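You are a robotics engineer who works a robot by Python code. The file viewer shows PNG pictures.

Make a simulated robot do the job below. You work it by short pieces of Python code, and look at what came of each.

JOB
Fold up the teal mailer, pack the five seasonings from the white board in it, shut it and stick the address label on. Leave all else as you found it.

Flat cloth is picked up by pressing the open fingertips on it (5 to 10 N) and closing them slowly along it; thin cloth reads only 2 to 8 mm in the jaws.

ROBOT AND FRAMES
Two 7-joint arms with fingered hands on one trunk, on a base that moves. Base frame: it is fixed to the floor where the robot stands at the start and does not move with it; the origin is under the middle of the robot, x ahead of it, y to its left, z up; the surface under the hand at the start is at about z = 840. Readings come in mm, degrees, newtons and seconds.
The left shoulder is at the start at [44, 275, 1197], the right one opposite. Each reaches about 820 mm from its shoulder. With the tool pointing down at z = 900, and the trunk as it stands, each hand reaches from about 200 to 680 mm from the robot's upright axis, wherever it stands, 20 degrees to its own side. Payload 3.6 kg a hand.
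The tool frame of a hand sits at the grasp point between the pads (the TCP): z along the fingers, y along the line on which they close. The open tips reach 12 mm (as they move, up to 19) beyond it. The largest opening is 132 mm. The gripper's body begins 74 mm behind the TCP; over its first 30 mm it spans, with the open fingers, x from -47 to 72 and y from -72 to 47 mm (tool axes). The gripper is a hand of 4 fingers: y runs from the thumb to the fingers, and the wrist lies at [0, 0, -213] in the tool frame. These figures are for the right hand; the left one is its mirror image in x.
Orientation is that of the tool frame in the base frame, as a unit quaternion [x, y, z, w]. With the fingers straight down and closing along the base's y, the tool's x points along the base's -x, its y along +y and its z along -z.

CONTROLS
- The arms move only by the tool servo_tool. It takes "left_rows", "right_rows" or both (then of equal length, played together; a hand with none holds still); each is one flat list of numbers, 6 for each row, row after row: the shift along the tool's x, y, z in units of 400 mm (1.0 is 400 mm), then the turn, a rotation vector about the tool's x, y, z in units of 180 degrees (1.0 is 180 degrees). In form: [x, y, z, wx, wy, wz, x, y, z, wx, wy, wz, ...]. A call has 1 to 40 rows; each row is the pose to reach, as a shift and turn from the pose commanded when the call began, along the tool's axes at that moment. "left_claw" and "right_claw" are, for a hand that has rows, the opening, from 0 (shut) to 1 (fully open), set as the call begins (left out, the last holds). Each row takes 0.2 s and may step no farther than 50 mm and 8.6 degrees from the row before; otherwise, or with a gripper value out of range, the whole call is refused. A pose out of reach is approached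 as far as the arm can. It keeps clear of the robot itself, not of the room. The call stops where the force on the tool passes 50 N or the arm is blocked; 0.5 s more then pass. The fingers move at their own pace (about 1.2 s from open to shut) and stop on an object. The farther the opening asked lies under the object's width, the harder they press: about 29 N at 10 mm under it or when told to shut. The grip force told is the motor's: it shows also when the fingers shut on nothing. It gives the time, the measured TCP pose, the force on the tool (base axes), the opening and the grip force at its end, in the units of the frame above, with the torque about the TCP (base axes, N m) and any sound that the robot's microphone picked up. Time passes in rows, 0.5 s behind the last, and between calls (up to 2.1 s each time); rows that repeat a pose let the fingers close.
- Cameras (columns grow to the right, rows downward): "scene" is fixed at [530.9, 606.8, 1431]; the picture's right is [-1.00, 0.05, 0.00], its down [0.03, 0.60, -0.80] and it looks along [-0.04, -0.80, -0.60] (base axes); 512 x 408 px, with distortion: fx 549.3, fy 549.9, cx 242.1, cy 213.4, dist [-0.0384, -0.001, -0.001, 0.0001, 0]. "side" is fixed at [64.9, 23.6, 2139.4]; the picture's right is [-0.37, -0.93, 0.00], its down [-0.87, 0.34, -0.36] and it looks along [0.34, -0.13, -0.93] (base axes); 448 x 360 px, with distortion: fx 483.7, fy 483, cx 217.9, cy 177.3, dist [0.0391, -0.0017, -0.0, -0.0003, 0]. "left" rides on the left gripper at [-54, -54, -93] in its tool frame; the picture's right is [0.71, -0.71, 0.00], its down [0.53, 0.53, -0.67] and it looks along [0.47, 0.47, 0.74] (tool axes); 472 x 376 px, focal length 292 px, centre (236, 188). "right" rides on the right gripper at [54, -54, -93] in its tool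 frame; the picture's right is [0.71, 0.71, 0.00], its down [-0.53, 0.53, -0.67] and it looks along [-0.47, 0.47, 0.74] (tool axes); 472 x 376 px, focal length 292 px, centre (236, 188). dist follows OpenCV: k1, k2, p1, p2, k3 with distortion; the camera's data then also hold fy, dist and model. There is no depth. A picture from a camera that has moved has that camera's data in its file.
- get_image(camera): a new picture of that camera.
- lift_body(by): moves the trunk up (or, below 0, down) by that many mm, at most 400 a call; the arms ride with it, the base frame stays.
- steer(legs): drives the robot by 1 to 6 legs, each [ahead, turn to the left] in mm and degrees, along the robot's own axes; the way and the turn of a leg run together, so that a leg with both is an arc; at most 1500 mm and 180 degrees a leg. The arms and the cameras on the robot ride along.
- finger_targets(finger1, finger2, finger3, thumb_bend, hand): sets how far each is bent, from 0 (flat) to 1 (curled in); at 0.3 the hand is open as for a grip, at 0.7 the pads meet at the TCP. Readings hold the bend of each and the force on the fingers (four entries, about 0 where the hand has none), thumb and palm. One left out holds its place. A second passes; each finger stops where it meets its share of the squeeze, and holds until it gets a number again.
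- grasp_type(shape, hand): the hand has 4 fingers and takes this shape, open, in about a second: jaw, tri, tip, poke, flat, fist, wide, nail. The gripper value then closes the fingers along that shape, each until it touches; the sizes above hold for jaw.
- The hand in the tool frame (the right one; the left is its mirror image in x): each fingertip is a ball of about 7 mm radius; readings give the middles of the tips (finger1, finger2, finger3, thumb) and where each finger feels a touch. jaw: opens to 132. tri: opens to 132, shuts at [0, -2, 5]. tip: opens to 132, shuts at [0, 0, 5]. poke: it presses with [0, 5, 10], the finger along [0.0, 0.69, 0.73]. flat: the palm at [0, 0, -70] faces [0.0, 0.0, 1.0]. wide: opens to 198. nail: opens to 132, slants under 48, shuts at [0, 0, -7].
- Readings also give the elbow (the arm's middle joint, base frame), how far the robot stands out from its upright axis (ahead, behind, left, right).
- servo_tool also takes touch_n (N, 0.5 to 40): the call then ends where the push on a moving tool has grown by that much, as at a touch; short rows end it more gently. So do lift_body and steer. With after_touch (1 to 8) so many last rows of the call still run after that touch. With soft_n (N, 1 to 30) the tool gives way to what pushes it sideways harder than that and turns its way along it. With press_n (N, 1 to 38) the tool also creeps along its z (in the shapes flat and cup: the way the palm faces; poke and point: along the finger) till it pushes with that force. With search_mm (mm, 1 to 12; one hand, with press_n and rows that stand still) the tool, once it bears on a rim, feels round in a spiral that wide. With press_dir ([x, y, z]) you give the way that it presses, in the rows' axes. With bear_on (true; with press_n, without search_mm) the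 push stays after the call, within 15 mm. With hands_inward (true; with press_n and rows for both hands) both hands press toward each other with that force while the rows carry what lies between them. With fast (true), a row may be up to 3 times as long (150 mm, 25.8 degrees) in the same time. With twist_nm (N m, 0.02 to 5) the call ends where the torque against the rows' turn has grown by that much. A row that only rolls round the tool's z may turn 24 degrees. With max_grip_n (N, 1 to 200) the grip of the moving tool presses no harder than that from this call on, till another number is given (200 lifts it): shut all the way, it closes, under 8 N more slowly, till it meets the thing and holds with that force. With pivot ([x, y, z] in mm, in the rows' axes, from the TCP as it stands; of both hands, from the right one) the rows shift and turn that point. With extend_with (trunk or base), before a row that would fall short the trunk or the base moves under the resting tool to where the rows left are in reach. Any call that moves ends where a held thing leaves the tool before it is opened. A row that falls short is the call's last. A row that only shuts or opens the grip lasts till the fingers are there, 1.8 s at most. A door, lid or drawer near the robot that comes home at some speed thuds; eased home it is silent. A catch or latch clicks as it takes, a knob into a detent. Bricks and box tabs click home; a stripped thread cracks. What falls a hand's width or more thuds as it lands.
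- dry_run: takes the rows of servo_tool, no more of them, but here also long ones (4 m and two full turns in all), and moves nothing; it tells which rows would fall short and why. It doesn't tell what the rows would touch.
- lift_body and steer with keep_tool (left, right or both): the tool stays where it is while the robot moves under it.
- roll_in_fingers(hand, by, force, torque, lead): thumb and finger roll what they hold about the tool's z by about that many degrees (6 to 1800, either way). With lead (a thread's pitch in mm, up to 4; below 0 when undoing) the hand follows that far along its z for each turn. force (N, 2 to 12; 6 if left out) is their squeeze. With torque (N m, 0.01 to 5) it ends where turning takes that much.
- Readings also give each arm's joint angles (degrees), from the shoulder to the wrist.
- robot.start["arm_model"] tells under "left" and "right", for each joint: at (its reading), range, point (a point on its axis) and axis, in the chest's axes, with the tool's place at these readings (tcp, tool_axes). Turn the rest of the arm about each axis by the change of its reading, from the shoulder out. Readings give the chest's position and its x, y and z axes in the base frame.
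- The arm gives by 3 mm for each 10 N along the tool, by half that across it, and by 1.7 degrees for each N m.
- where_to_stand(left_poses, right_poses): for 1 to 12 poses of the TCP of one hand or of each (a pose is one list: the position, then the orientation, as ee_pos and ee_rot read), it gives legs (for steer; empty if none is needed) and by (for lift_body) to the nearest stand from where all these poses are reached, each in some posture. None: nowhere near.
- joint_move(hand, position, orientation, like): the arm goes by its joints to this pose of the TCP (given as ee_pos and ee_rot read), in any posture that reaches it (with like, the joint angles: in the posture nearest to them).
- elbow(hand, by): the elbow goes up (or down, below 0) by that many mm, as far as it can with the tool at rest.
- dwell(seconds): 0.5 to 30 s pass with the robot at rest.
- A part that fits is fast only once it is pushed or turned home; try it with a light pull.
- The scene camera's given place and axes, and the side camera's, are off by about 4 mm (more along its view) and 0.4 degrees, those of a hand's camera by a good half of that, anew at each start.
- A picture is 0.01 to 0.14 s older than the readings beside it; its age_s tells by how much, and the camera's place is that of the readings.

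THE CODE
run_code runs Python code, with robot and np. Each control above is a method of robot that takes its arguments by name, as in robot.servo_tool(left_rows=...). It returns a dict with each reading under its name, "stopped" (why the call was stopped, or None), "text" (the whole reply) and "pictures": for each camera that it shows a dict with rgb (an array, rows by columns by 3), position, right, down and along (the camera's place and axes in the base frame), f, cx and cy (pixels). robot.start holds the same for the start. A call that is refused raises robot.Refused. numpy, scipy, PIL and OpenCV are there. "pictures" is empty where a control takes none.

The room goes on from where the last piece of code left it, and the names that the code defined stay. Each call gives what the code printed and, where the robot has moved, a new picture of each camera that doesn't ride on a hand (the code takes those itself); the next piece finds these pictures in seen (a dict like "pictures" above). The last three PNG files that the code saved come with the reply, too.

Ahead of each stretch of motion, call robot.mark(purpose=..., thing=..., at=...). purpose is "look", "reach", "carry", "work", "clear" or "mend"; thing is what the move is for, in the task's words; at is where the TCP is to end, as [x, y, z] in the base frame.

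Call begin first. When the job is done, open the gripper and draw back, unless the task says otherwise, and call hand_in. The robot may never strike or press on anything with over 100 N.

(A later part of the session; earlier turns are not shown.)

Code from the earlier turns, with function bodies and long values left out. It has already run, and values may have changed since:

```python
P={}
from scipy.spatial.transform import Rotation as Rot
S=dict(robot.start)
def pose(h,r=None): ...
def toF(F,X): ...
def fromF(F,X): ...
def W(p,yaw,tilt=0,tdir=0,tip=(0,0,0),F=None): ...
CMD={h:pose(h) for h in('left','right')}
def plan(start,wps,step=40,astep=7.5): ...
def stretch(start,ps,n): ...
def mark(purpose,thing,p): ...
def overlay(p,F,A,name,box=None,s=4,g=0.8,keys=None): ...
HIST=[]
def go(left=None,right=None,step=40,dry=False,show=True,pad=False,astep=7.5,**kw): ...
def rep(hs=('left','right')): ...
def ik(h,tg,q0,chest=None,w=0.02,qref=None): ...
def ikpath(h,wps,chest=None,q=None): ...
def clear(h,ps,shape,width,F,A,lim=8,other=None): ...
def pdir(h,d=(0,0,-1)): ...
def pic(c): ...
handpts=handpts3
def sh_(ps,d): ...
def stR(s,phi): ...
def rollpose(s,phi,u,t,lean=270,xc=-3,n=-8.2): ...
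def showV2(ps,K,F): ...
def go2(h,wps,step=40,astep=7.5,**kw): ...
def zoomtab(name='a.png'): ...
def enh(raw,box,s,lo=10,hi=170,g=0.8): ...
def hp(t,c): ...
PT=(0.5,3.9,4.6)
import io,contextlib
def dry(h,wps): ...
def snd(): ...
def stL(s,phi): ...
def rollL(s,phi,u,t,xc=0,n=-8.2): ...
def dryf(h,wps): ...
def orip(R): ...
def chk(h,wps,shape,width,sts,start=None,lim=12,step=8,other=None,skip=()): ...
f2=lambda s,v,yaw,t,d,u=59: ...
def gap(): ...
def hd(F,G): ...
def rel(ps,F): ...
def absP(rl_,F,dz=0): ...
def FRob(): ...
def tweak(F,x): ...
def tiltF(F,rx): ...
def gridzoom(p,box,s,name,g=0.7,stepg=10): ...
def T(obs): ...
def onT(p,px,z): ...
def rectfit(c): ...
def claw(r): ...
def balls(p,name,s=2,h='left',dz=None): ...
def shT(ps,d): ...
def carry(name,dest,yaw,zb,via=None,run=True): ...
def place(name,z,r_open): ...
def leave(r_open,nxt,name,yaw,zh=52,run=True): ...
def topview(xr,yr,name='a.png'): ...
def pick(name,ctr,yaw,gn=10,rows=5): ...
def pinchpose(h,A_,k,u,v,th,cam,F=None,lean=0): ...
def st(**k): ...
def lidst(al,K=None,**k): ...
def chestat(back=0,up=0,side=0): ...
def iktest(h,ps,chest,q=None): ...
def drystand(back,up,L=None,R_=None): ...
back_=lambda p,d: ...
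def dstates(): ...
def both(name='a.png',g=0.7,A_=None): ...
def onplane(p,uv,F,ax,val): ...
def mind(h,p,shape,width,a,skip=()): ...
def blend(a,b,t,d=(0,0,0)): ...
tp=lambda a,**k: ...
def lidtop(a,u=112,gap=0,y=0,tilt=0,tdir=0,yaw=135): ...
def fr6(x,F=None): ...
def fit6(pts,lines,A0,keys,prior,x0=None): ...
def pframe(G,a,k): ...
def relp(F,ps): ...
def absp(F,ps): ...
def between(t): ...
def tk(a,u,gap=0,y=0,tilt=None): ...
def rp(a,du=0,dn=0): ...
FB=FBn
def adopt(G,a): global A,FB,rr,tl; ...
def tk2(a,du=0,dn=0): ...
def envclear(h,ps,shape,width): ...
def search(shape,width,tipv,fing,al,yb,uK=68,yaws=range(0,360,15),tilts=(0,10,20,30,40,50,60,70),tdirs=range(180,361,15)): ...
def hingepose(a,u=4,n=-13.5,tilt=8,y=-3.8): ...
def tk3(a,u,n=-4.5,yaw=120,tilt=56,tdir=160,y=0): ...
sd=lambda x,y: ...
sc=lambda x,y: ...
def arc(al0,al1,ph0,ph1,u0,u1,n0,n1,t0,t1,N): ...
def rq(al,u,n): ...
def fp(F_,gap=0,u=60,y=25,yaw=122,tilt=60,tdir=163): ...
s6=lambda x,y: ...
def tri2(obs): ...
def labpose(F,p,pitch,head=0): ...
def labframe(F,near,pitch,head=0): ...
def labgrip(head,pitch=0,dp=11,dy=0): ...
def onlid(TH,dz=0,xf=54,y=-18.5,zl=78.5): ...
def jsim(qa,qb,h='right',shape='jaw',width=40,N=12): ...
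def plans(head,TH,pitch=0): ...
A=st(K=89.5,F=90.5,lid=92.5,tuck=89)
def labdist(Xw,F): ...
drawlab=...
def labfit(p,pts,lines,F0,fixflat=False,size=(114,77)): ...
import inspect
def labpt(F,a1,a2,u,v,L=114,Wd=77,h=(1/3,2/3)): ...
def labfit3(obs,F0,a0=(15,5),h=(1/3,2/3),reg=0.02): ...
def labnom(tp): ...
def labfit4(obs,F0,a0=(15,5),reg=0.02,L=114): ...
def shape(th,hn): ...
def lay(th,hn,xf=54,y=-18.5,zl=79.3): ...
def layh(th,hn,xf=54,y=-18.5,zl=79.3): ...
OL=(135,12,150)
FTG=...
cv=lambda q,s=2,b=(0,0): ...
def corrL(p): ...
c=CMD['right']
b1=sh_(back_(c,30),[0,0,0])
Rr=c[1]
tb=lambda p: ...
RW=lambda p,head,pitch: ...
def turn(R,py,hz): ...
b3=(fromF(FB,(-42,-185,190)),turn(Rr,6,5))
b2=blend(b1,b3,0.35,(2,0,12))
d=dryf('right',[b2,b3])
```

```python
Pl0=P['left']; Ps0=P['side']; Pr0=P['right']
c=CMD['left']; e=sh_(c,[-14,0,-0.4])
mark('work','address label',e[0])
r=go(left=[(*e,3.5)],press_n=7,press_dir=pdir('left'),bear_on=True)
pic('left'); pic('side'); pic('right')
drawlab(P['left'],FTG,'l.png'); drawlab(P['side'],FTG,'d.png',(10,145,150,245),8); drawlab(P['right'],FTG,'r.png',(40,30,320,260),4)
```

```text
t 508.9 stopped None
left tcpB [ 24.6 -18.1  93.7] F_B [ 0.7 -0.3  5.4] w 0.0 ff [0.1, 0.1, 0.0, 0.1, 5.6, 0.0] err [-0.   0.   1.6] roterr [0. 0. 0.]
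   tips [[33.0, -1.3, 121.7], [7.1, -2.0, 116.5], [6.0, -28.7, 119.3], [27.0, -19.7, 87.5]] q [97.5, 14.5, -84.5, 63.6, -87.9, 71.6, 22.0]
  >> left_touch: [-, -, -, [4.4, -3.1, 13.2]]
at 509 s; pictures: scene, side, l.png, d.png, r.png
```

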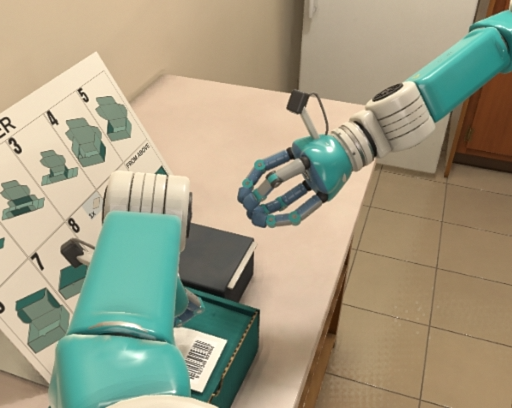

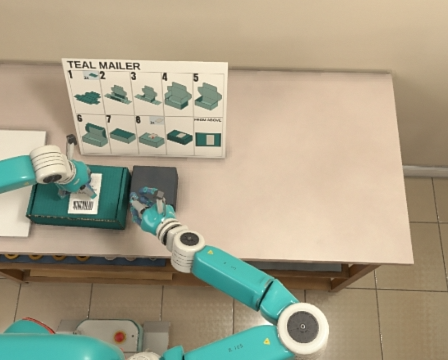

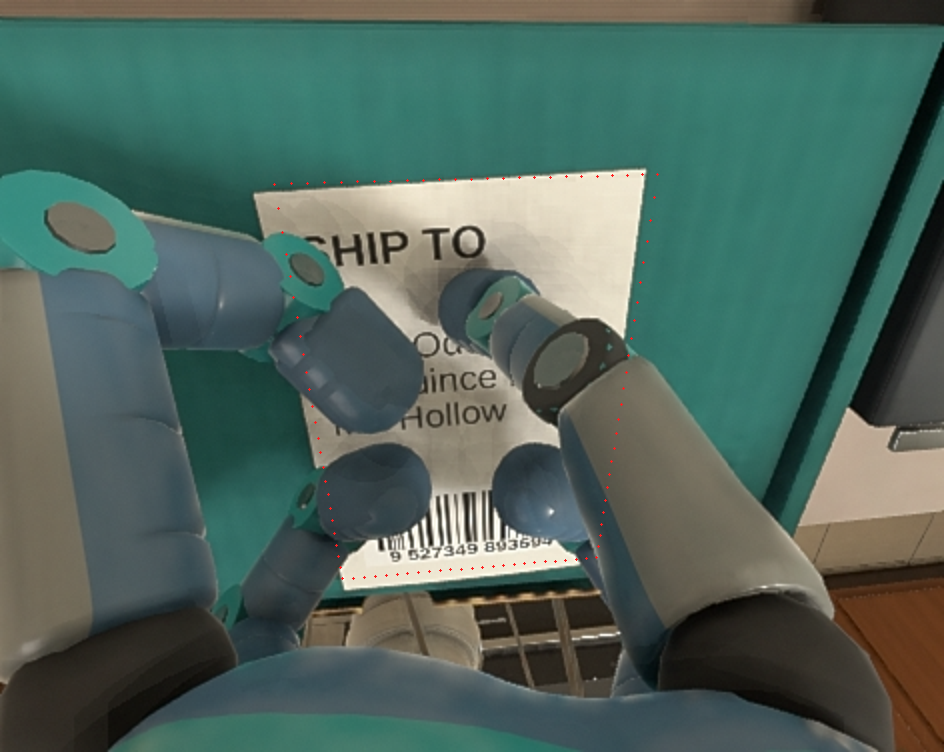

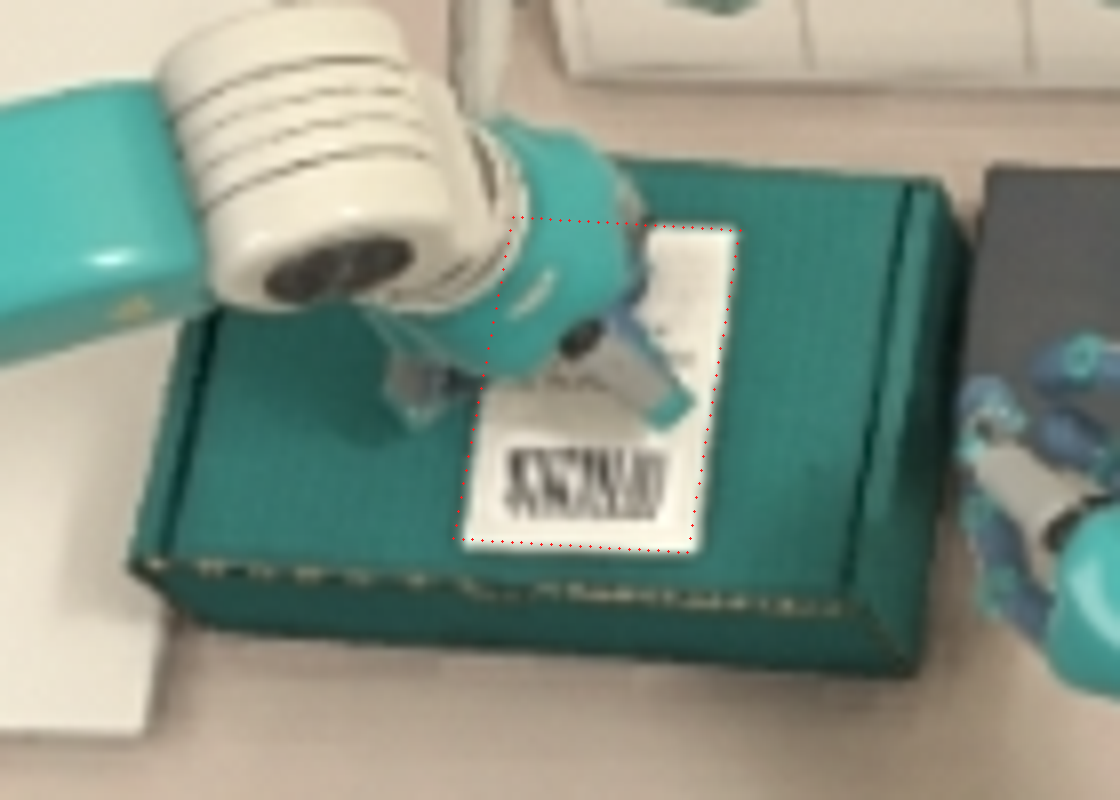

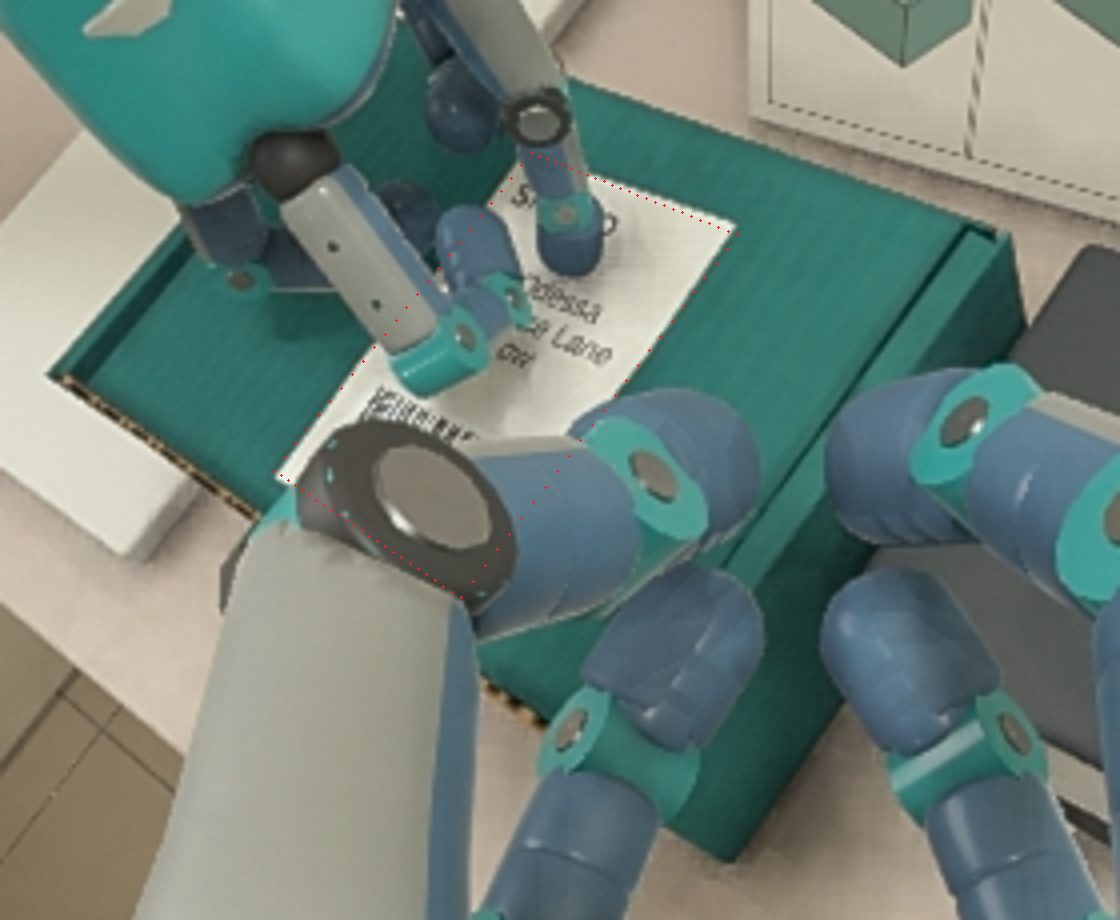

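```python
def rub(pts,step=9,n=8):
    c=CMD['left']; t0=toF(FB,c[0]+c[1]@np.array(PT))
    wps=[(*sh_(c,[x-t0[0],y-t0[1],0.031*(x-t0[0])]),step) for x,y in pts]
    print(len(plan(c,wps,step)),dryf('left',wps))
    mark('work','address label',wps[-1][0])
    return go(left=wps,press_n=n,press_dir=pdir('left'),bear_on=True)
r=rub([(-48,-20),(-53,-13),(-53,3),(-47,9),(38,11)])
pic('left'); pic('side'); pic('right')
drawlab(P['left'],FTG,'l.png'); drawlab(P['side'],FTG,'d.png',(10,145,150,245),8); drawlab(P['right'],FTG,'r.png',(40,30,320,260),4)
```

```text
22 every row is in reach
t 513.8 stopped None
left tcpB [37.9 10.  92.7] F_B [-4.2  0.8 11.1] w 0.0 ff [0.0, 0.0, 0.1, 0.1, 11.1, 0.1] err [-0.9  0.3  3.4] roterr [0. 0. 0.]
   tips [[46.5, 26.6, 120.7], [20.5, 26.0, 115.7], [19.3, -0.7, 118.4], [40.5, 7.9, 87.2]] q [96.2, 17.6, -84.3, 64.0, -87.5, 71.7, 18.6]
  >> left_touch: [-, -, -, [4.5, -1.0, 14.5]]
at 514 s; pictures: scene, side, l.png, d.png, r.png
```

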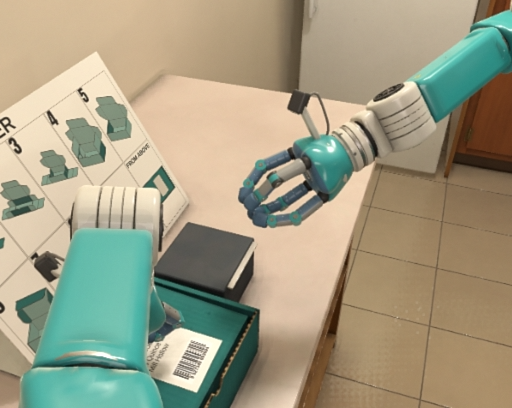

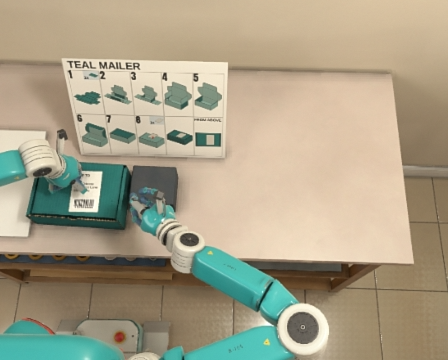

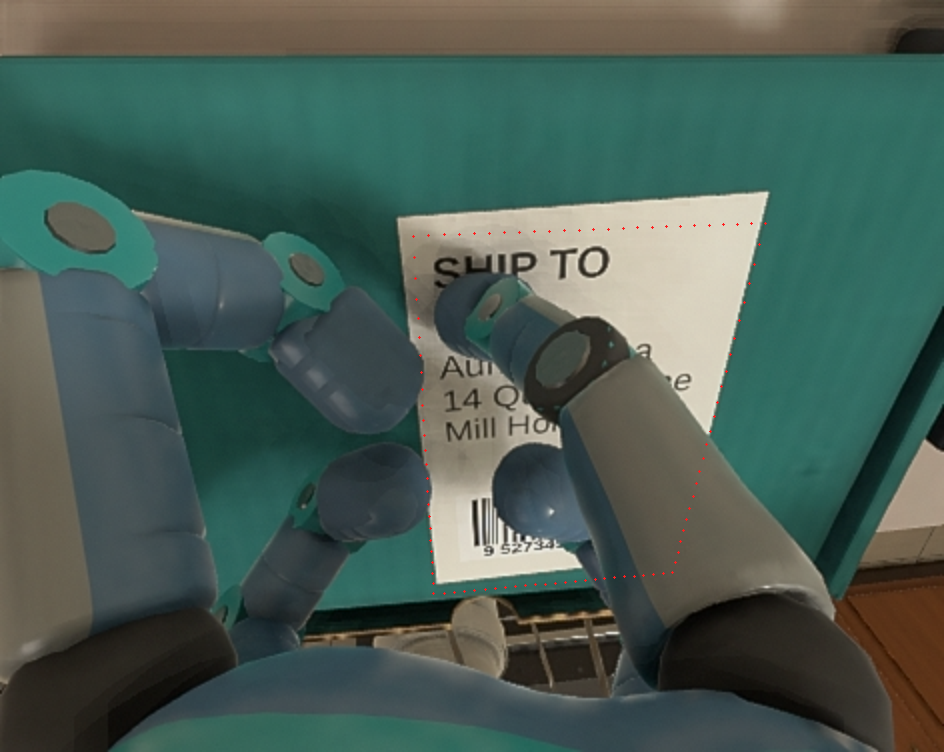

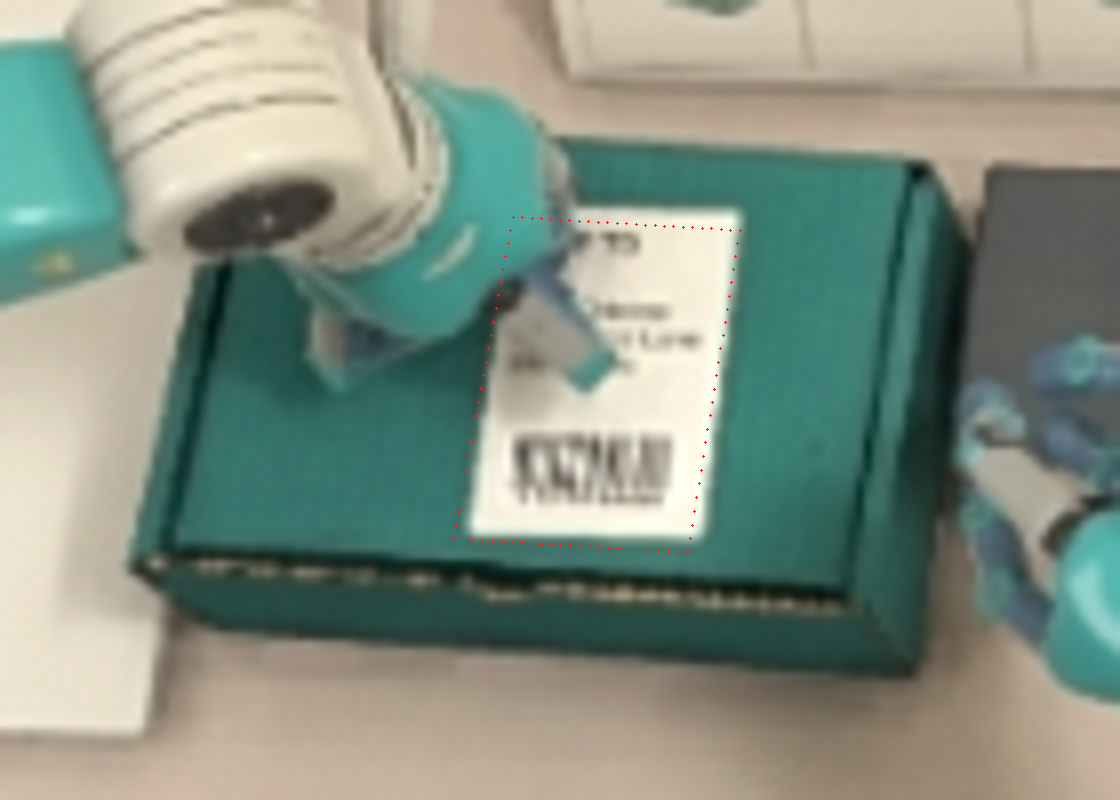

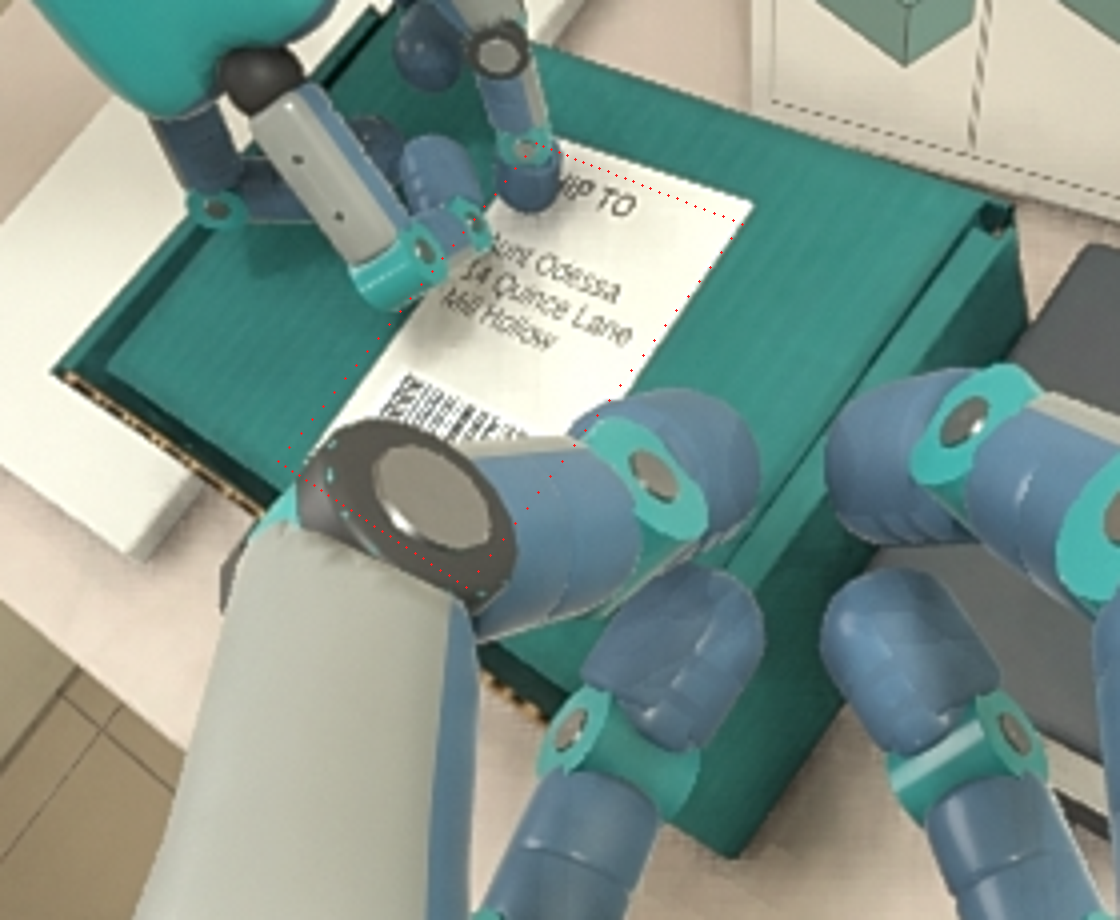

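```python
r=rub([(42,2),(42,-36),(36,-45),(-47,-48.5)])
pic('left'); pic('side'); pic('right')
drawlab(P['left'],FTG,'l.png'); drawlab(P['side'],FTG,'d.png',(10,145,150,245),8); drawlab(P['right'],FTG,'r.png',(40,30,320,260),4)
```

```text
19 every row is in reach
t 518.0 stopped None
left tcpB [-43.7 -49.4  90.5] F_B [4.3 1.2 7.5] w 0.0 ff [0.1, 0.0, 0.0, 0.0, 7.8, 0.0] err [0.5 0.3 2.1] roterr [0. 0. 0.]
   tips [[-35.2, -32.8, 118.6], [-61.1, -33.4, 113.4], [-62.3, -60.1, 116.1], [-43.3, -50.0, 85.2]] q [99.5, 13.8, -85.4, 77.2, -90.5, 71.2, 37.1]
  >> left_touch: [-, -, -, [3.8, 0.5, 12.0]]
at 518 s; pictures: scene, side, l.png, d.png, r.png
```

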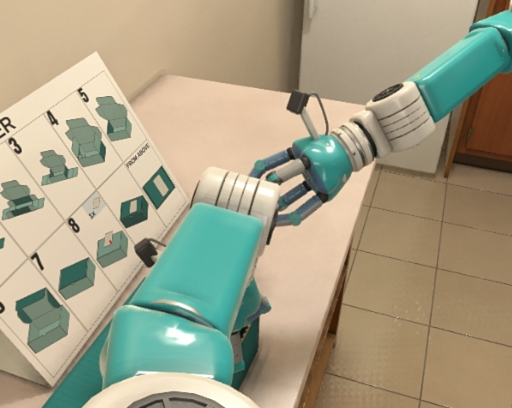

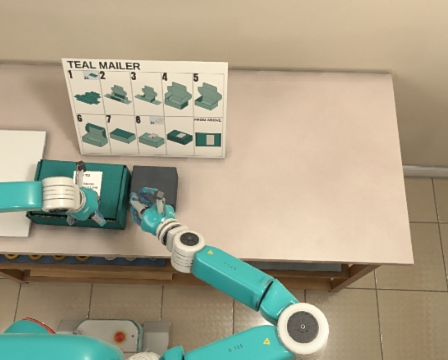

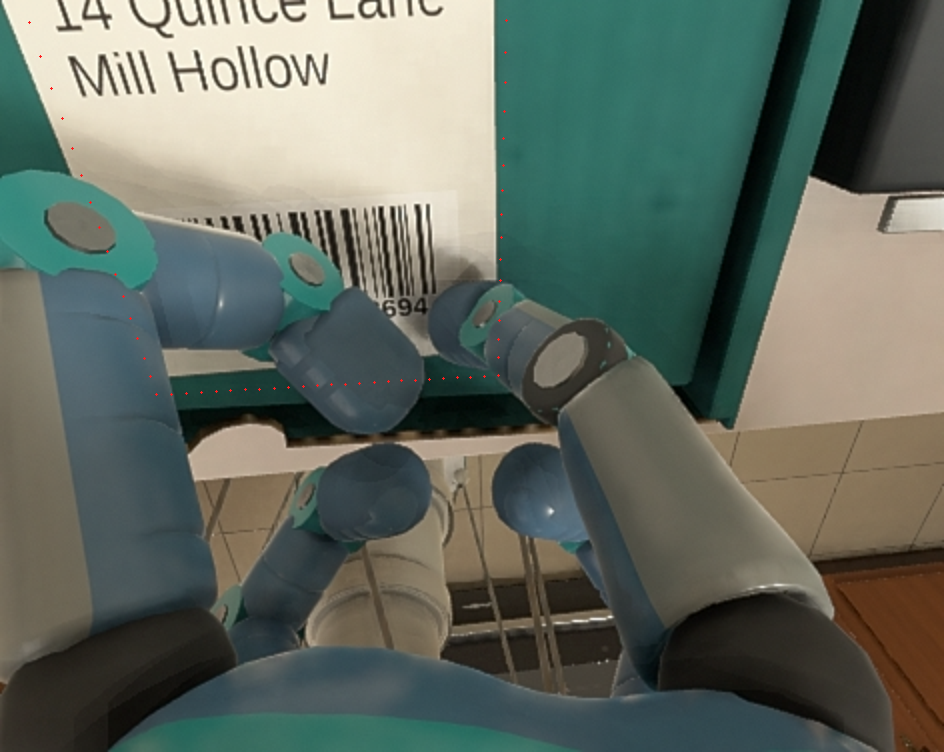

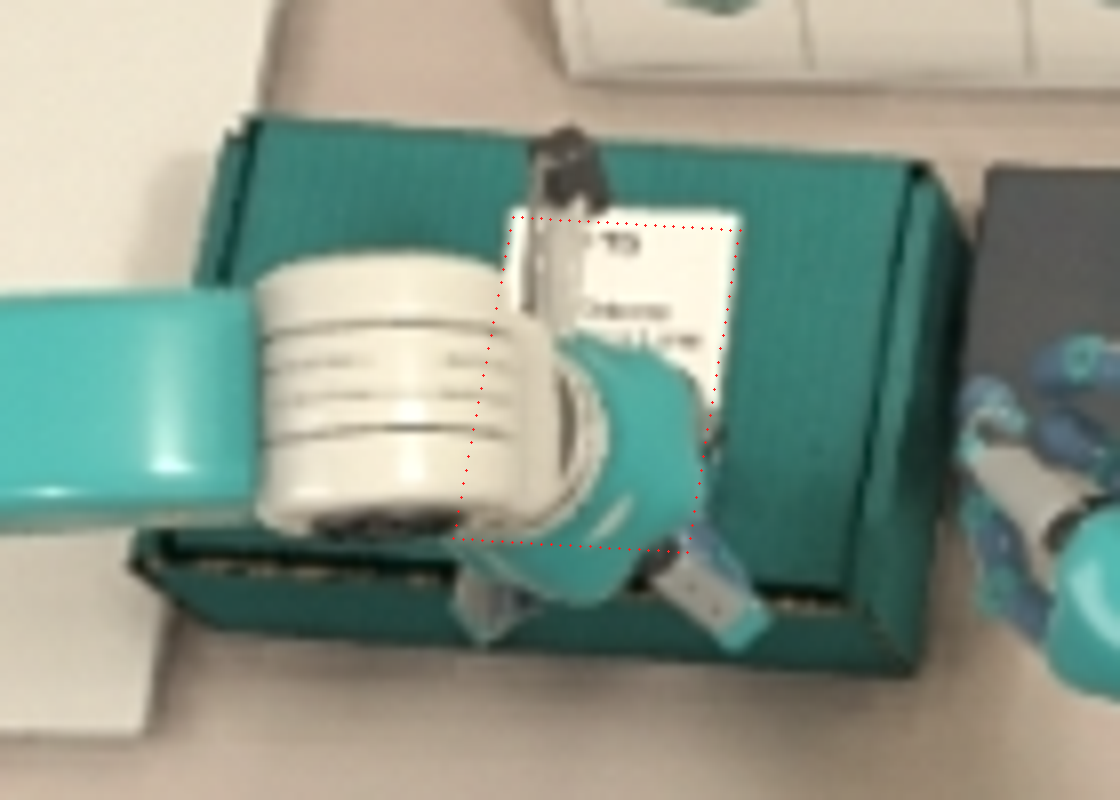

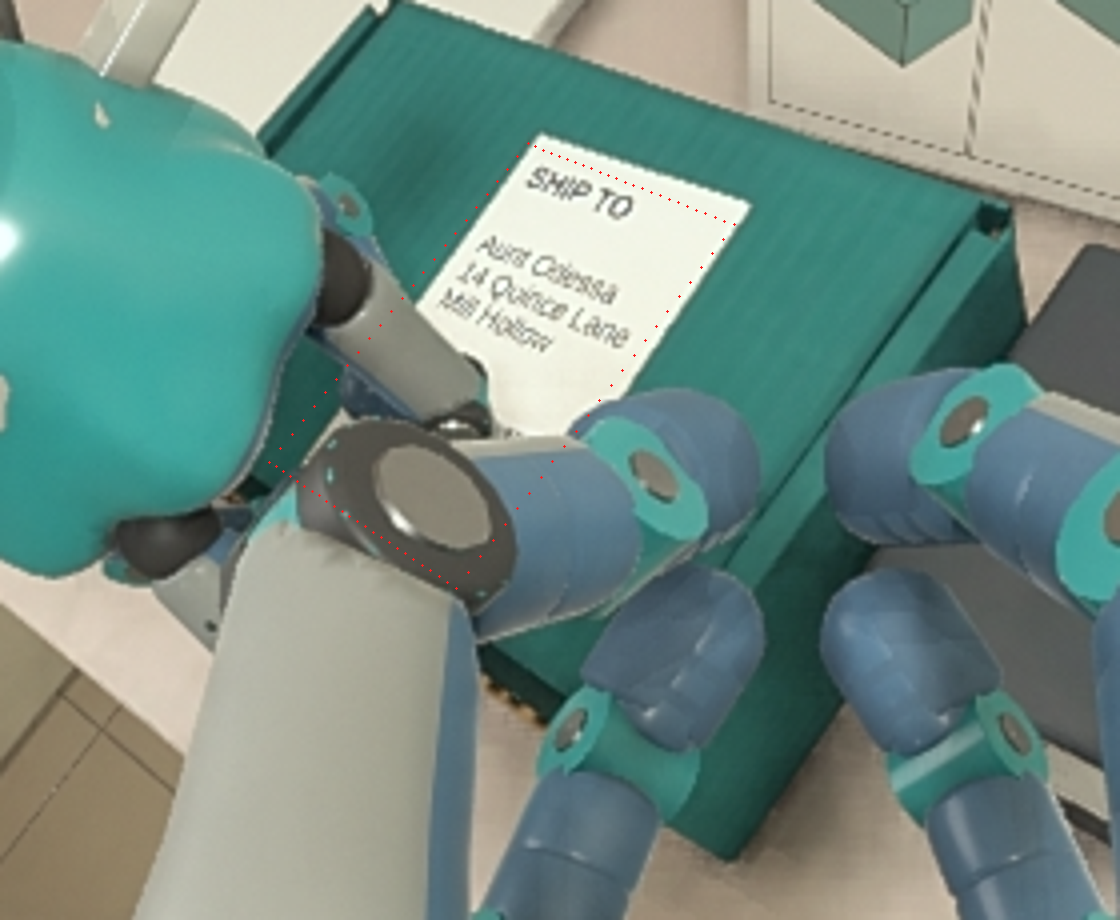

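```python
ks=list(globals().keys()); print(ks[-150:])
print(A)
for t,c,raw,ps,fb in HIST:
    if 440<t<492 and ps is not None:
        R=FB[1].T@ps[1]; z=R[:,2]
        print(t,c,toF(FB,ps[0]).round(),'z',z.round(2),'y',R[:,1].round(2))
overlay(P['side'],FB,A,'d.png',(10,145,150,245),8); overlay(P['right'],FB,A,'r.png',(40,20,320,260),4)
```

```text
['US', 'A5', 'G5', 'R_keep', 'rp', 'S1', 'PLt', 'PRt', 'TV', 'A6', 'G6', 'hd_', 'FBn', 'FBo', 'ws', 'DU', 'tl', 'tk2', 'S2', 'PL2', 'A7', 'G7', 'adopt', 'A8', 'G8', 'envclear', 'Sb', 'res_', 'yb', 'rad', 'XF', 'nt', 'dm', 'dc', 'em', 'reach', 'search', 'hingepose', 'tk3', 'a35', 'hp_', 'SS', 'fw', 'Rl0', 'LR', 'RR_', 'A9', 'G9', 'P1', 'P2', 'hold', 'Pa', 'Sa', 'Pb', 'PP', 'Pc', 'Sc_', 'rq', 'glide', 'Lout', 'down', 'l_', 'A10', 'G10', 'fp', 'end', 's6', 'tri2', 'LC', 'DP', 'labpose', 'gL', 'xf', 'wR', 'wC', 'labframe', 'labgrip', 'onlid', 'FL', 'head', 'pitch', 'rg', 'seen_', 'key', 'HEAD', 'PIT', 'jsim', 'st_', 'en', 'ps0', 'ps1', 'qa', 'qb', 'plans', 'cl', 'cr', 'labdist', 'n2', 'X2', 'X2w', 'shl', 'Xw', 'own', 'dh', 'fa', '__warningregistry__', 'Sc0', 'nm', 'drawlab', 'labfit', 'gL2', 'fn', 'up1', 'labpt', 'labfit3', 'labnom', 'oS', 'labfit4', 'minimize', 'rg2', 'shape', 'lay', 'hn', 'layh', 'zf', 'pH', 'wD', 'pin', 'wL', 'pH2', 'FTG', 'oL', 'oD', 'cv', 'corrL', 'plc', 'wL2', 'tb', 'Rr', 'b3', 'RW', 'turn', 'pos', 'py', 'hz', 'qs', 'Pl0', 'Ps0', 'Pr0', 'rub']
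{'K': 89.5, 'lid': 92.5, 'F': 90.5, 'tuck': 89, 'dR': 89, 'eFR': 90, 'eKR': 90, 'eKL': 90, 'eFL': 90, 'sR': 90, 'rR': 86, 'iR': 95, 'sL': 90, 'rL': 86, 'iL': 95, 'dL': 89, 'LL': 149.5}
442.8 left [-131.   93.  135.] z [ 0.3 -0.9  0.2] y [-0.  -0.2 -1. ]
442.8 right [-21.   0. 169.] z [ 0.2 -0.  -1. ] y [-0.7  0.7 -0.1]
444.9 left [-108.   95.  134.] z [ 0.2 -0.9  0.2] y [ 0.1 -0.2 -1. ]
444.9 right [ -2.   2. 164.] z [ 0.2  0.  -1. ] y [-0.7  0.7 -0.1]
448.8 left [-139.  142.  166.] z [ 0.4 -0.9 -0.1] y [-0.4 -0.1 -0.9]
448.8 right [ -3.  -0. 163.] z [ 0.2  0.  -1. ] y [-0.7  0.7 -0.1]
455.2 left [-126.    1.  140.] z [ 0.8 -0.2 -0.6] y [-0.1  0.8 -0.5]
455.2 right [ -7.   0. 161.] z [ 0.2  0.  -1. ] y [-0.7  0.7 -0.1]
457.8 left [-115.   -0.  130.] z [ 0.8 -0.2 -0.6] y [-0.1  0.8 -0.5]
457.8 right [ 39.  -1. 128.] z [ 0.2  0.  -1. ] y [-0.7  0.7 -0.1]
459.1 left [-103.    1.  124.] z [ 0.8 -0.2 -0.6] y [-0.1  0.8 -0.5]
459.1 right [ 38.  -1. 128.] z [ 0.2  0.  -1. ] y [-0.7  0.7 -0.1]
463.2 left [-118.    1.  179.] z [ 0.7 -0.2 -0.7] y [-0.3  0.8 -0.6]
463.2 right [103.   0. 109.] z [ 0.2  0.  -1. ] y [-0.7  0.7 -0.1]
464.8 right [108.   2. 102.] z [ 0.2  0.  -1. ] y [-0.7  0.7 -0.1]
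466.6 left [-95.  -0. 127.] z [ 0.8 -0.3 -0.6] y [-0.2  0.8 -0.6]
466.6 right [108.   2. 101.] z [ 0.2 -0.  -1. ] y [-0.7  0.7 -0.1]
468.4 right [107.   1. 100.] z [ 0.2 -0.  -1. ] y [-0.7  0.7 -0.1]
468.4 left [-85.   1. 103.] z [ 0.8 -0.3 -0.5] y [-0.2  0.7 -0.7]
469.4 right [107.   1. 100.] z [ 0.2 -0.  -1. ] y [-0.7  0.7 -0.1]
469.4 left [-87.   1.  87.] z [ 0.8 -0.3 -0.5] y [-0.2  0.7 -0.7]
472.6 right [-13.  -2. 115.] z [ 0.2  0.  -1. ] y [-0.7  0.7 -0.1]
472.6 left [-125.    3.   98.] z [ 0.8 -0.3 -0.5] y [-0.2  0.7 -0.7]
474.9 right [-14.  -2.  96.] z [ 0.2  0.  -1. ] y [-0.7  0.7 -0.1]
474.9 left [-124.    3.   97.] z [ 0.8 -0.3 -0.5] y [-0.2  0.7 -0.7]
479.2 right [-13.  -2.  95.] z [ 0.2  0.  -1. ] y [-0.7  0.7 -0.1]
479.2 left [-86.   3.  63.] z [ 0.8 -0.2 -0.5] y [-0.2  0.7 -0.7]
480.3 left [-87.   4.  61.] z [ 0.8 -0.2 -0.5] y [-0.2  0.7 -0.7]
481.6 right [-20.  -6. 119.] z [ 0.2  0.  -1. ] y [-0.7  0.7 -0.1]
481.6 left [-119.   21.   93.] z [ 0.8 -0.2 -0.5] y [-0.2  0.7 -0.7]
488.1 right [ -79. -223.   74.] z [0.8 0.6 0. ] y [ 0.4 -0.6 -0.7]
489.2 right [ -48. -202.   73.] z [0.8 0.6 0. ] y [ 0.4 -0.6 -0.7]
491.0 right [ -47. -201.   74.] z [0.8 0.6 0. ] y [ 0.4 -0.6 -0.7]
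491.0 right [ -47. -201.   74.] z [0.8 0.6 0. ] y [ 0.4 -0.6 -0.7]
at 518 s; pictures: d.png, r.png
```

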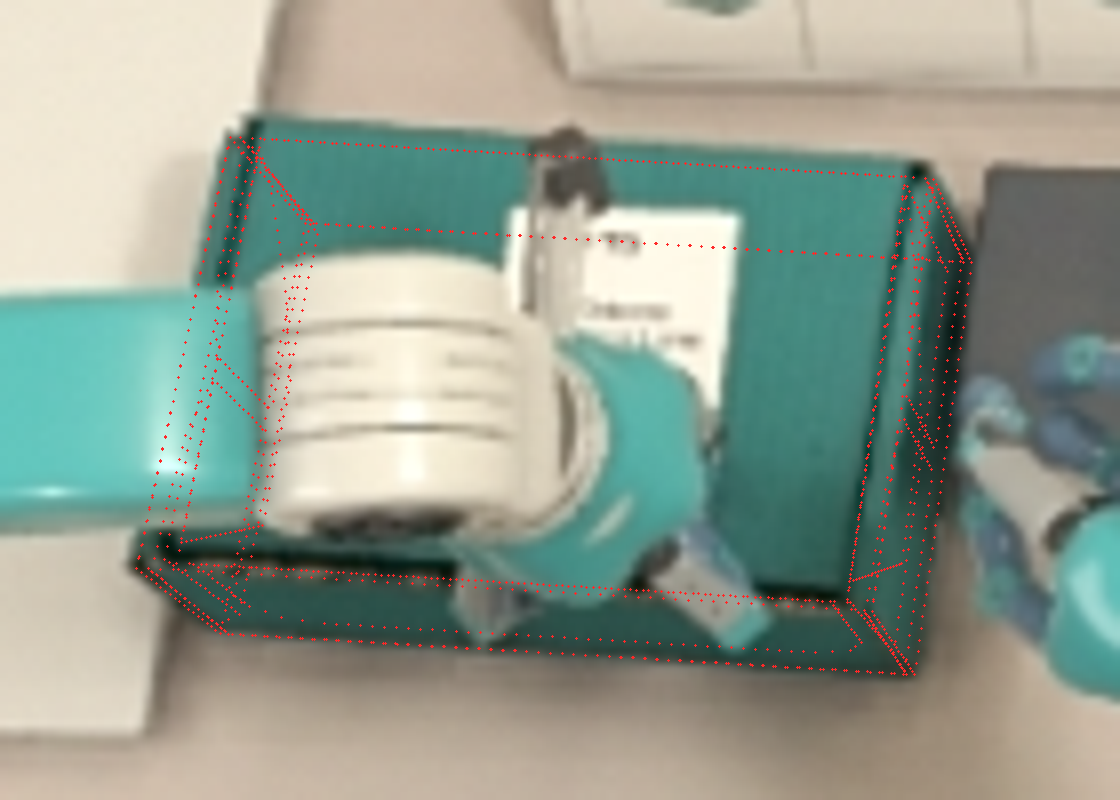

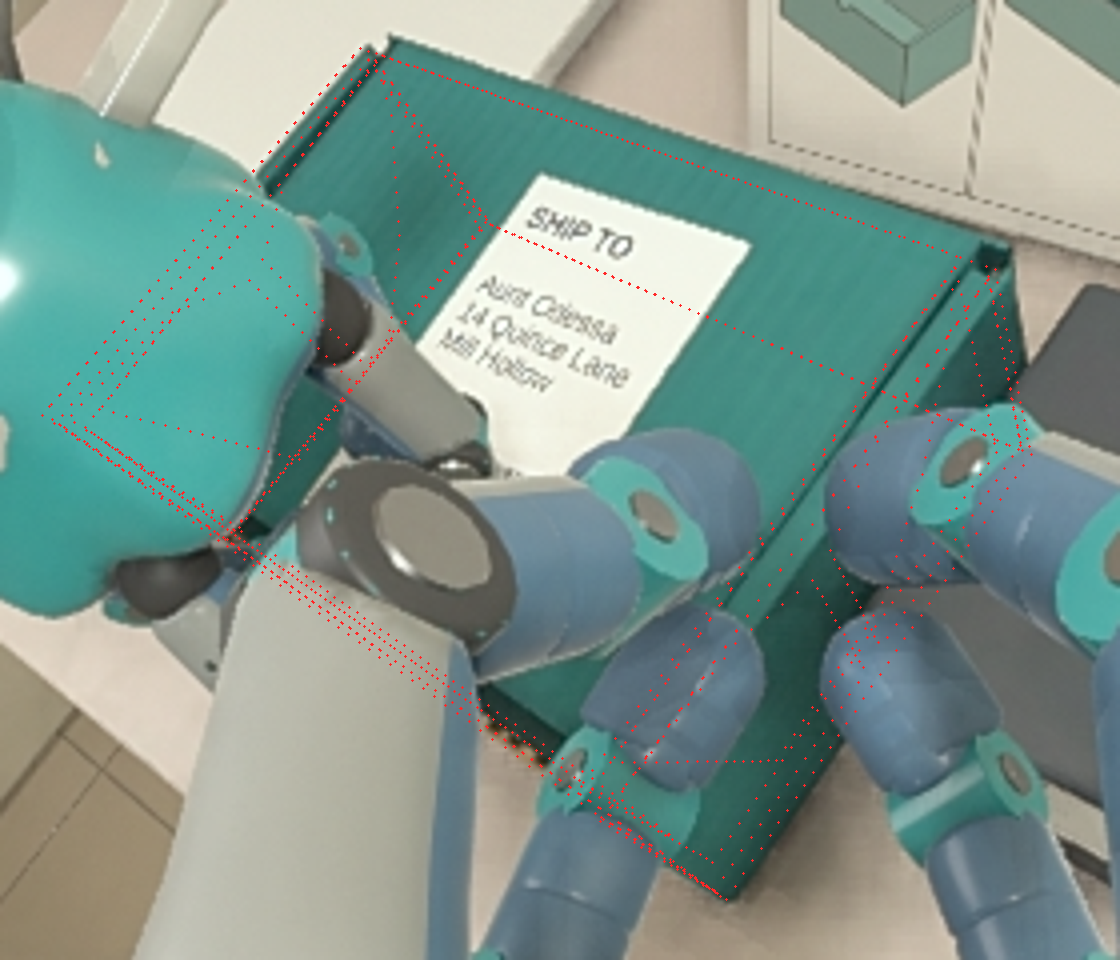

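```python
def mind(h,ps,shape,width,lo,hi):
    names,X,rad=handpts(h,shape,width); Q=toF(FB,X@ps[1].T+ps[0])
    d=np.linalg.norm(np.maximum(np.maximum(np.array(lo)-Q,Q-np.array(hi)),0),axis=1)-rad
    o=np.argsort(d); out={}
    for i in o:
        if names[i] not in out and len(out)<4: out[names[i]]=round(float(d[i]),1)
    return out
# box outline from the model
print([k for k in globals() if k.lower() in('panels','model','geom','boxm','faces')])
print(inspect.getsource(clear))
for q in((390,37),(980,241)): print(onplane(P['right'],cv(q,4,(40,20)),FB,2,80).round(1))
for q in((258,118),(912,160),(140,563),(865,607)): print(onplane(P['side'],cv(q,8,(10,145)),FB,2,80).round(1))
```

```text
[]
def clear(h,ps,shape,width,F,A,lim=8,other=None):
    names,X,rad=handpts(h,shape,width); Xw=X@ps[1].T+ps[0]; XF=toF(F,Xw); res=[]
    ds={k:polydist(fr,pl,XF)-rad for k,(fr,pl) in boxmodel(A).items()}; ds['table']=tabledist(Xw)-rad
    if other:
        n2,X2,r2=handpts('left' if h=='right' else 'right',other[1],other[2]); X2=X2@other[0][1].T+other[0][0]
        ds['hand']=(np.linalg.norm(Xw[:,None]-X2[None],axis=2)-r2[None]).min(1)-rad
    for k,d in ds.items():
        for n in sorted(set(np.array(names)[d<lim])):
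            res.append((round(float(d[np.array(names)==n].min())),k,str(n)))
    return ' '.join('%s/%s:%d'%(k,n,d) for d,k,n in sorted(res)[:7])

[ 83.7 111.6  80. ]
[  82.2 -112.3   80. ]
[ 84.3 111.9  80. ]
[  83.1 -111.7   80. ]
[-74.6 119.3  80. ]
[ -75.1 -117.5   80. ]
at 518 s; pictures: none, as the robot has not moved
```

```python
LO,HI=(-76,-121,0),(83.5,121,80.5)
qL=np.array(S['left_joint angles'])
for y in (10,30):
  for o in [(135,12,150),(135,5,150),(135,0,150),(135,8,100),(125,6,120)]:
    p=W([97,y,73],*o,tip=PT); p2=sh_(p,[-13,0,0]); q,e,a=ik('left',p,qL,None)
    print(y,o,np.round(q),round(e),round(a),mind('left',p,'poke',0,LO,HI),mind('left',p2,'poke',0,LO,(76.5,121,80.5)),envclear('left',p,'poke',0)['stand'])
print()
for head,pitch in((35,26),(30,35),(25,40),(20,45),(35,45)):
    p=RW([-90,0,58],head,pitch); print(head,pitch,mind('right',p,'jaw',0,LO,HI),clear('right',p,'jaw',0,FB,A,30,None))
    m1=blend(CMD['right'],p,0.35,(-18,-10,12)); m2=blend(CMD['right'],p,0.75,(-24,-4,8))
    ikpath('right',[m1,m2,p])
```

```text
10 (135, 12, 150) [ 95.   3. -83.  29. -84.  72.  -3.] 0 0 {'f2b': 4.8, 'f2c': 7.2, 'thT': 8.3, 'f3b': 9.9} {'thT': 2.3, 'f2b': 4.8, 'thc': 5.4, 'f2c': 7.2} (39, 'cam')
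10 (135, 5, 150) [ 97.  -5. -83.  12. -80.  78. -13.] 9 3 {'thT': 8.3, 'f2b': 8.9, 'f2c': 10.8, 'f3b': 11.0} {'thT': 2.3, 'thc': 6.2, 'f2b': 8.9, 'f2c': 10.8} (26, 'cam')
10 (135, 0, 150) [ 97.  -5. -85.  11. -79.  80. -13.] 18 5 {'thT': 8.2, 'f3b': 11.6, 'f2b': 11.6, 'thc': 12.8} {'thT': 2.2, 'thc': 6.8, 'f3b': 11.6, 'f2b': 11.6} (16, 'cam')
10 (135, 8, 100) [ 96.  -3. -82.  12. -75.  78. -16.] 10 3 {'f2b': 7.8, 'thT': 8.2, 'f2c': 9.8, 'thc': 12.6} {'thT': 2.2, 'thc': 6.6, 'f2b': 7.8, 'f2c': 9.8} (18, 'cam')
10 (125, 6, 120) [ 96.  -4. -83.  12. -78.  78. -24.] 9 3 {'thT': 8.0, 'f2b': 8.2, 'f2c': 10.2, 'thc': 11.3} {'thT': 2.0, 'thc': 5.4, 'f2b': 8.2, 'f2c': 10.2} (25, 'cam')
30 (135, 12, 150) [ 94.   9. -83.  38. -84.  72.  -1.] 0 0 {'f2b': 4.8, 'f2c': 7.2, 'thT': 8.3, 'f3b': 9.9} {'thT': 2.3, 'f2b': 4.8, 'thc': 5.4, 'f2c': 7.2} (39, 'cam')
30 (135, 5, 150) [ 96.  -3. -82.  12. -81.  79. -14.] 5 1 {'thT': 8.3, 'f2b': 8.9, 'f2c': 10.8, 'f3b': 11.0} {'thT': 2.3, 'thc': 6.2, 'f2b': 8.9, 'f2c': 10.8} (25, 'cam')
30 (135, 0, 150) [ 96.  -4. -84.  11. -79.  82. -14.] 14 4 {'thT': 8.2, 'f3b': 11.6, 'f2b': 11.6, 'thc': 12.8} {'thT': 2.2, 'thc': 6.8, 'f3b': 11.6, 'f2b': 11.6} (15, 'cam')
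30 (135, 8, 100) [ 95.  -1. -81.  12. -77.  79. -17.] 6 2 {'f2b': 7.8, 'thT': 8.2, 'f2c': 9.8, 'thc': 12.6} {'thT': 2.2, 'thc': 6.6, 'f2b': 7.8, 'f2c': 9.8} (18, 'cam')
30 (125, 6, 120) [ 96.  -2. -81.  12. -79.  79. -26.] 5 1 {'thT': 8.0, 'f2b': 8.2, 'f2c': 10.2, 'thc': 11.3} {'thT': 2.0, 'thc': 5.4, 'f2b': 8.2, 'f2c': 10.2} (24, 'cam')

35 26 {'f1T': -3.3, 'f1c': -0.8, 'f1b': 1.3, 'f2T': 1.8} F/f1T:-5 F/f1c:-2 tuck/f1T:-1 F/f1b:0 F/f2T:0 lid/f1c:2 tuck/f1c:2
0 [  30.   66.  -36.  141.   33.  -47. -169.] err 9 2 elbow [-356.  113.  197.]
1 [  32.   43.  -52.  141.    6.  -67. -169.] err 2 0 elbow [-320.  195.  107.]
2 [  55.   40.  -81.  131.   -6.  -70. -144.] err 0 0 elbow [-232.  233.  170.]
30 35 {'f1T': -3.6, 'f1c': -1.6, 'f1b': -0.0, 'f2T': 3.4} F/f1T:-5 F/f1c:-3 F/f1b:-1 tuck/f1T:-1 tuck/f1c:1 F/f2T:2 F/thT:2
0 [  33.   65.  -35.  141.   37.  -52. -169.] err 10 2 elbow [-344.  118.  199.]
1 [  35.   39.  -51.  141.   12.  -79. -169.] err 2 0 elbow [-298.  216.  107.]
2 [  61.   37.  -80.  131.    8.  -79. -143.] err 0 0 elbow [-208.  257.  190.]
25 40 {'f1T': -3.6, 'f1c': -1.7, 'f1b': -0.3, 'thT': 2.4} F/f1T:-5 F/f1c:-3 F/f1b:-2 tuck/f1T:-1 F/thT:1 tuck/f1c:1 lid/f1c:2
0 [  34.   63.  -34.  141.   39.  -57. -169.] err 10 2 elbow [-337.  124.  193.]
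1 [  43.   40.  -56.  141.   15.  -85. -160.] err 0 0 elbow [-267.  220.  135.]
2 [  67.   35.  -81.  129.   16.  -85. -138.] err 0 0 elbow [-190.  277.  212.]
20 45 {'f1T': -3.4, 'f1c': -1.8, 'f1b': -0.7, 'thT': 1.4} F/f1T:-5 F/f1c:-3 F/f1b:-2 tuck/f1T:-1 F/thT:0 lid/f1c:1 tuck/f1c:1
0 [  35.   60.  -33.  141.   41.  -63. -169.] err 10 2 elbow [-330.  132.  185.]
1 [  60.   45.  -69.  140.   22.  -86. -142.] err 0 0 elbow [-221.  220.  208.]
2 [  77.   33.  -87.  127.   27.  -86. -127.] err 0 0 elbow [-169.  301.  261.]
35 45 {'f1T': -4.0, 'f1b': -4.0, 'f1c': -3.7, 'thT': 4.1} F/f1T:-5 F/f1b:-5 F/f1c:-5 lid/f1b:-1 lid/f1c:-1 tuck/f1T:-1 tuck/f1b:-1
0 [  38.   67.  -38.  141.   42.  -53. -169.] err 5 1 elbow [-336.  114.  221.]
1 [  64.   53.  -73.  140.   25.  -69. -147.] err 0 0 elbow [-230.  190.  247.]
2 [  80.   41.  -91.  129.   27.  -68. -136.] err 0 0 elbow [-177.  267.  289.]
at 518 s; pictures: none, as the robot has not moved
```

```python
OH=(135,13,150)
hk=W([97,30,74],*OH,tip=PT)
wLh=[W([-38,-44,101],*OL,tip=PT),W([20,-8,108],*OL,tip=PT),W([82,24,103],*OH,tip=PT),W([98,30,91],*OH,tip=PT),hk]
br=RW([-99,24,60],24,42)
wRb=[blend(CMD['right'],br,0.3,(4,8,14)),blend(CMD['right'],br,0.62,(-2,10,24)),blend(CMD['right'],br,0.87,(-10,8,16)),sh_(br,[-2,0,10]),br]
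print([toF(FB,w[0]).round().tolist() for w in wRb]); ikpath('right',wRb)
n=16
rowsL=stretch(CMD['left'],plan(CMD['left'],wLh,10,4),n); rowsR=stretch(CMD['right'],plan(CMD['right'],wRb,10,4),n)
for a,b in zip(rowsL,rowsR):
    tb_=sh_(b,[-1,0,-3.5])
    print(toF(FB,a[0]+a[1]@np.array(PT)).round(),list(mind('left',a,'poke',0,LO,HI).items())[:2],toF(FB,tb_[0]).round(),list(mind('right',tb_,'jaw',8,LO,HI).items())[:2],clear('left',a,'poke',0,FB,{k:v for k,v in A.items()},0,(tb_,'jaw',8)))
with contextlib.redirect_stdout(io.StringIO()): r=go(left=rowsL,right=rowsR,dry=True,step=50,astep=8.6)
print(r['text'].split('\n')[0])
def handgap(a,b,w=8):
    n1,X1,r1=handpts('left','poke',0); n2,X2,r2=handpts('right','jaw',w); X1=X1@a[1].T+a[0]; X2=X2@b[1].T+b[0]
    return (np.linalg.norm(X1[:,None]-X2[None],axis=2)-r1[:,None]-r2[None]).min()
print([round(handgap(a,b)) for a,b in zip(rowsL,rowsR)])
```

```text
[[-55.0, -114.0, 165.0], [-79.0, -45.0, 133.0], [-102.0, 5.0, 93.0], [-101.0, 24.0, 70.0], [-99.0, 24.0, 60.0]]
0 [  68.   74.  -73.  141.   25.  -47. -138.] err 0 0 elbow [-293.  124.  321.]
1 [  81.   54.  -85.  140.   23.  -69. -128.] err 0 0 elbow [-207.  209.  318.]
2 [  88.   37.  -94.  133.   25.  -80. -118.] err 0 0 elbow [-163.  300.  321.]
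3 [  92.   30.  -99.  127.   28.  -79. -114.] err 0 0 elbow [-155.  342.  331.]
4 [  93.   29. -102.  126.   27.  -78. -111.] err 0 0 elbow [-154.  348.  334.]
[-43. -46.  91.] [('thT', 3.4), ('thc', 13.2)] [ -46. -170.  181.] [('f3T', 94.9), ('f2T', 96.6)] 
[-39. -44. 100.] [('thT', 11.6), ('thc', 21.4)] [ -49. -154.  176.] [('f3T', 84.5), ('f2T', 84.9)] 
[-29. -38. 102.] [('thT', 14.3), ('thc', 24.1)] [ -52. -139.  170.] [('f2T', 74.7), ('f3T', 76.0)] 
[-17. -31. 104.] [('thT', 15.6), ('thc', 25.4)] [ -54. -123.  165.] [('f2T', 66.7), ('f2c', 67.9)] 
[ -6. -24. 105.] [('thT', 17.0), ('thc', 26.8)] [ -58. -108.  159.] [('f2T', 60.4), ('f2c', 60.6)] 
[  6. -17. 106.] [('thT', 18.4), ('thc', 28.2)] [-64. -93. 152.] [('f2T', 53.6), ('f2b', 54.1)] 
[ 17. -10. 108.] [('thT', 19.8), ('thc', 29.6)] [-69. -78. 145.] [('f2T', 46.8), ('f2c', 47.6)] 
[ 29.  -3. 107.] [('thT', 19.4), ('thc', 29.2)] [-74. -63. 138.] [('f2T', 40.0), ('f2c', 41.1)] 
[ 41.   3. 106.] [('thT', 18.4), ('thc', 28.3)] [-80. -48. 131.] [('f2T', 33.3), ('f2c', 35.2)] 
[ 53.   9. 105.] [('thT', 17.5), ('thc', 27.3)] [-85. -35. 121.] [('f2T', 24.5), ('f2c', 27.8)] 
[ 65.  15. 104.] [('thT', 16.5), ('thc', 26.4)] [-91. -22. 111.] [('f2T', 17.1), ('f2c', 22.2)] 
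[ 78.  22. 103.] [('thT', 15.5), ('thc', 25.4)] [-96. -10. 101.] [('f2T', 14.0), ('f1T', 17.5)] 
[ 87.  26. 100.] [('thT', 12.3), ('thc', 22.6)] [-102.    3.   91.] [('f1T', 12.3), ('f2T', 16.7)] 
[94. 29. 94.] [('thT', 11.0), ('thc', 20.5)] [-102.   14.   78.] [('f1T', 8.0), ('f1c', 11.7)] 
[98. 30. 86.] [('thT', 9.7), ('thc', 16.9)] [-102.   24.   65.] [('f1T', 7.4), ('f1c', 9.2)] 
[97. 30. 74.] [('f2b', 5.2), ('f2c', 7.6)] [-100.   24.   56.] [('f1T', 5.7), ('f1c', 7.5)] 
every row is in reach
[69, 55, 46, 33, 25, 21, 26, 37, 51, 69, 88, 107, 122, 131, 134, 131]
at 518 s; pictures: scene, side
```

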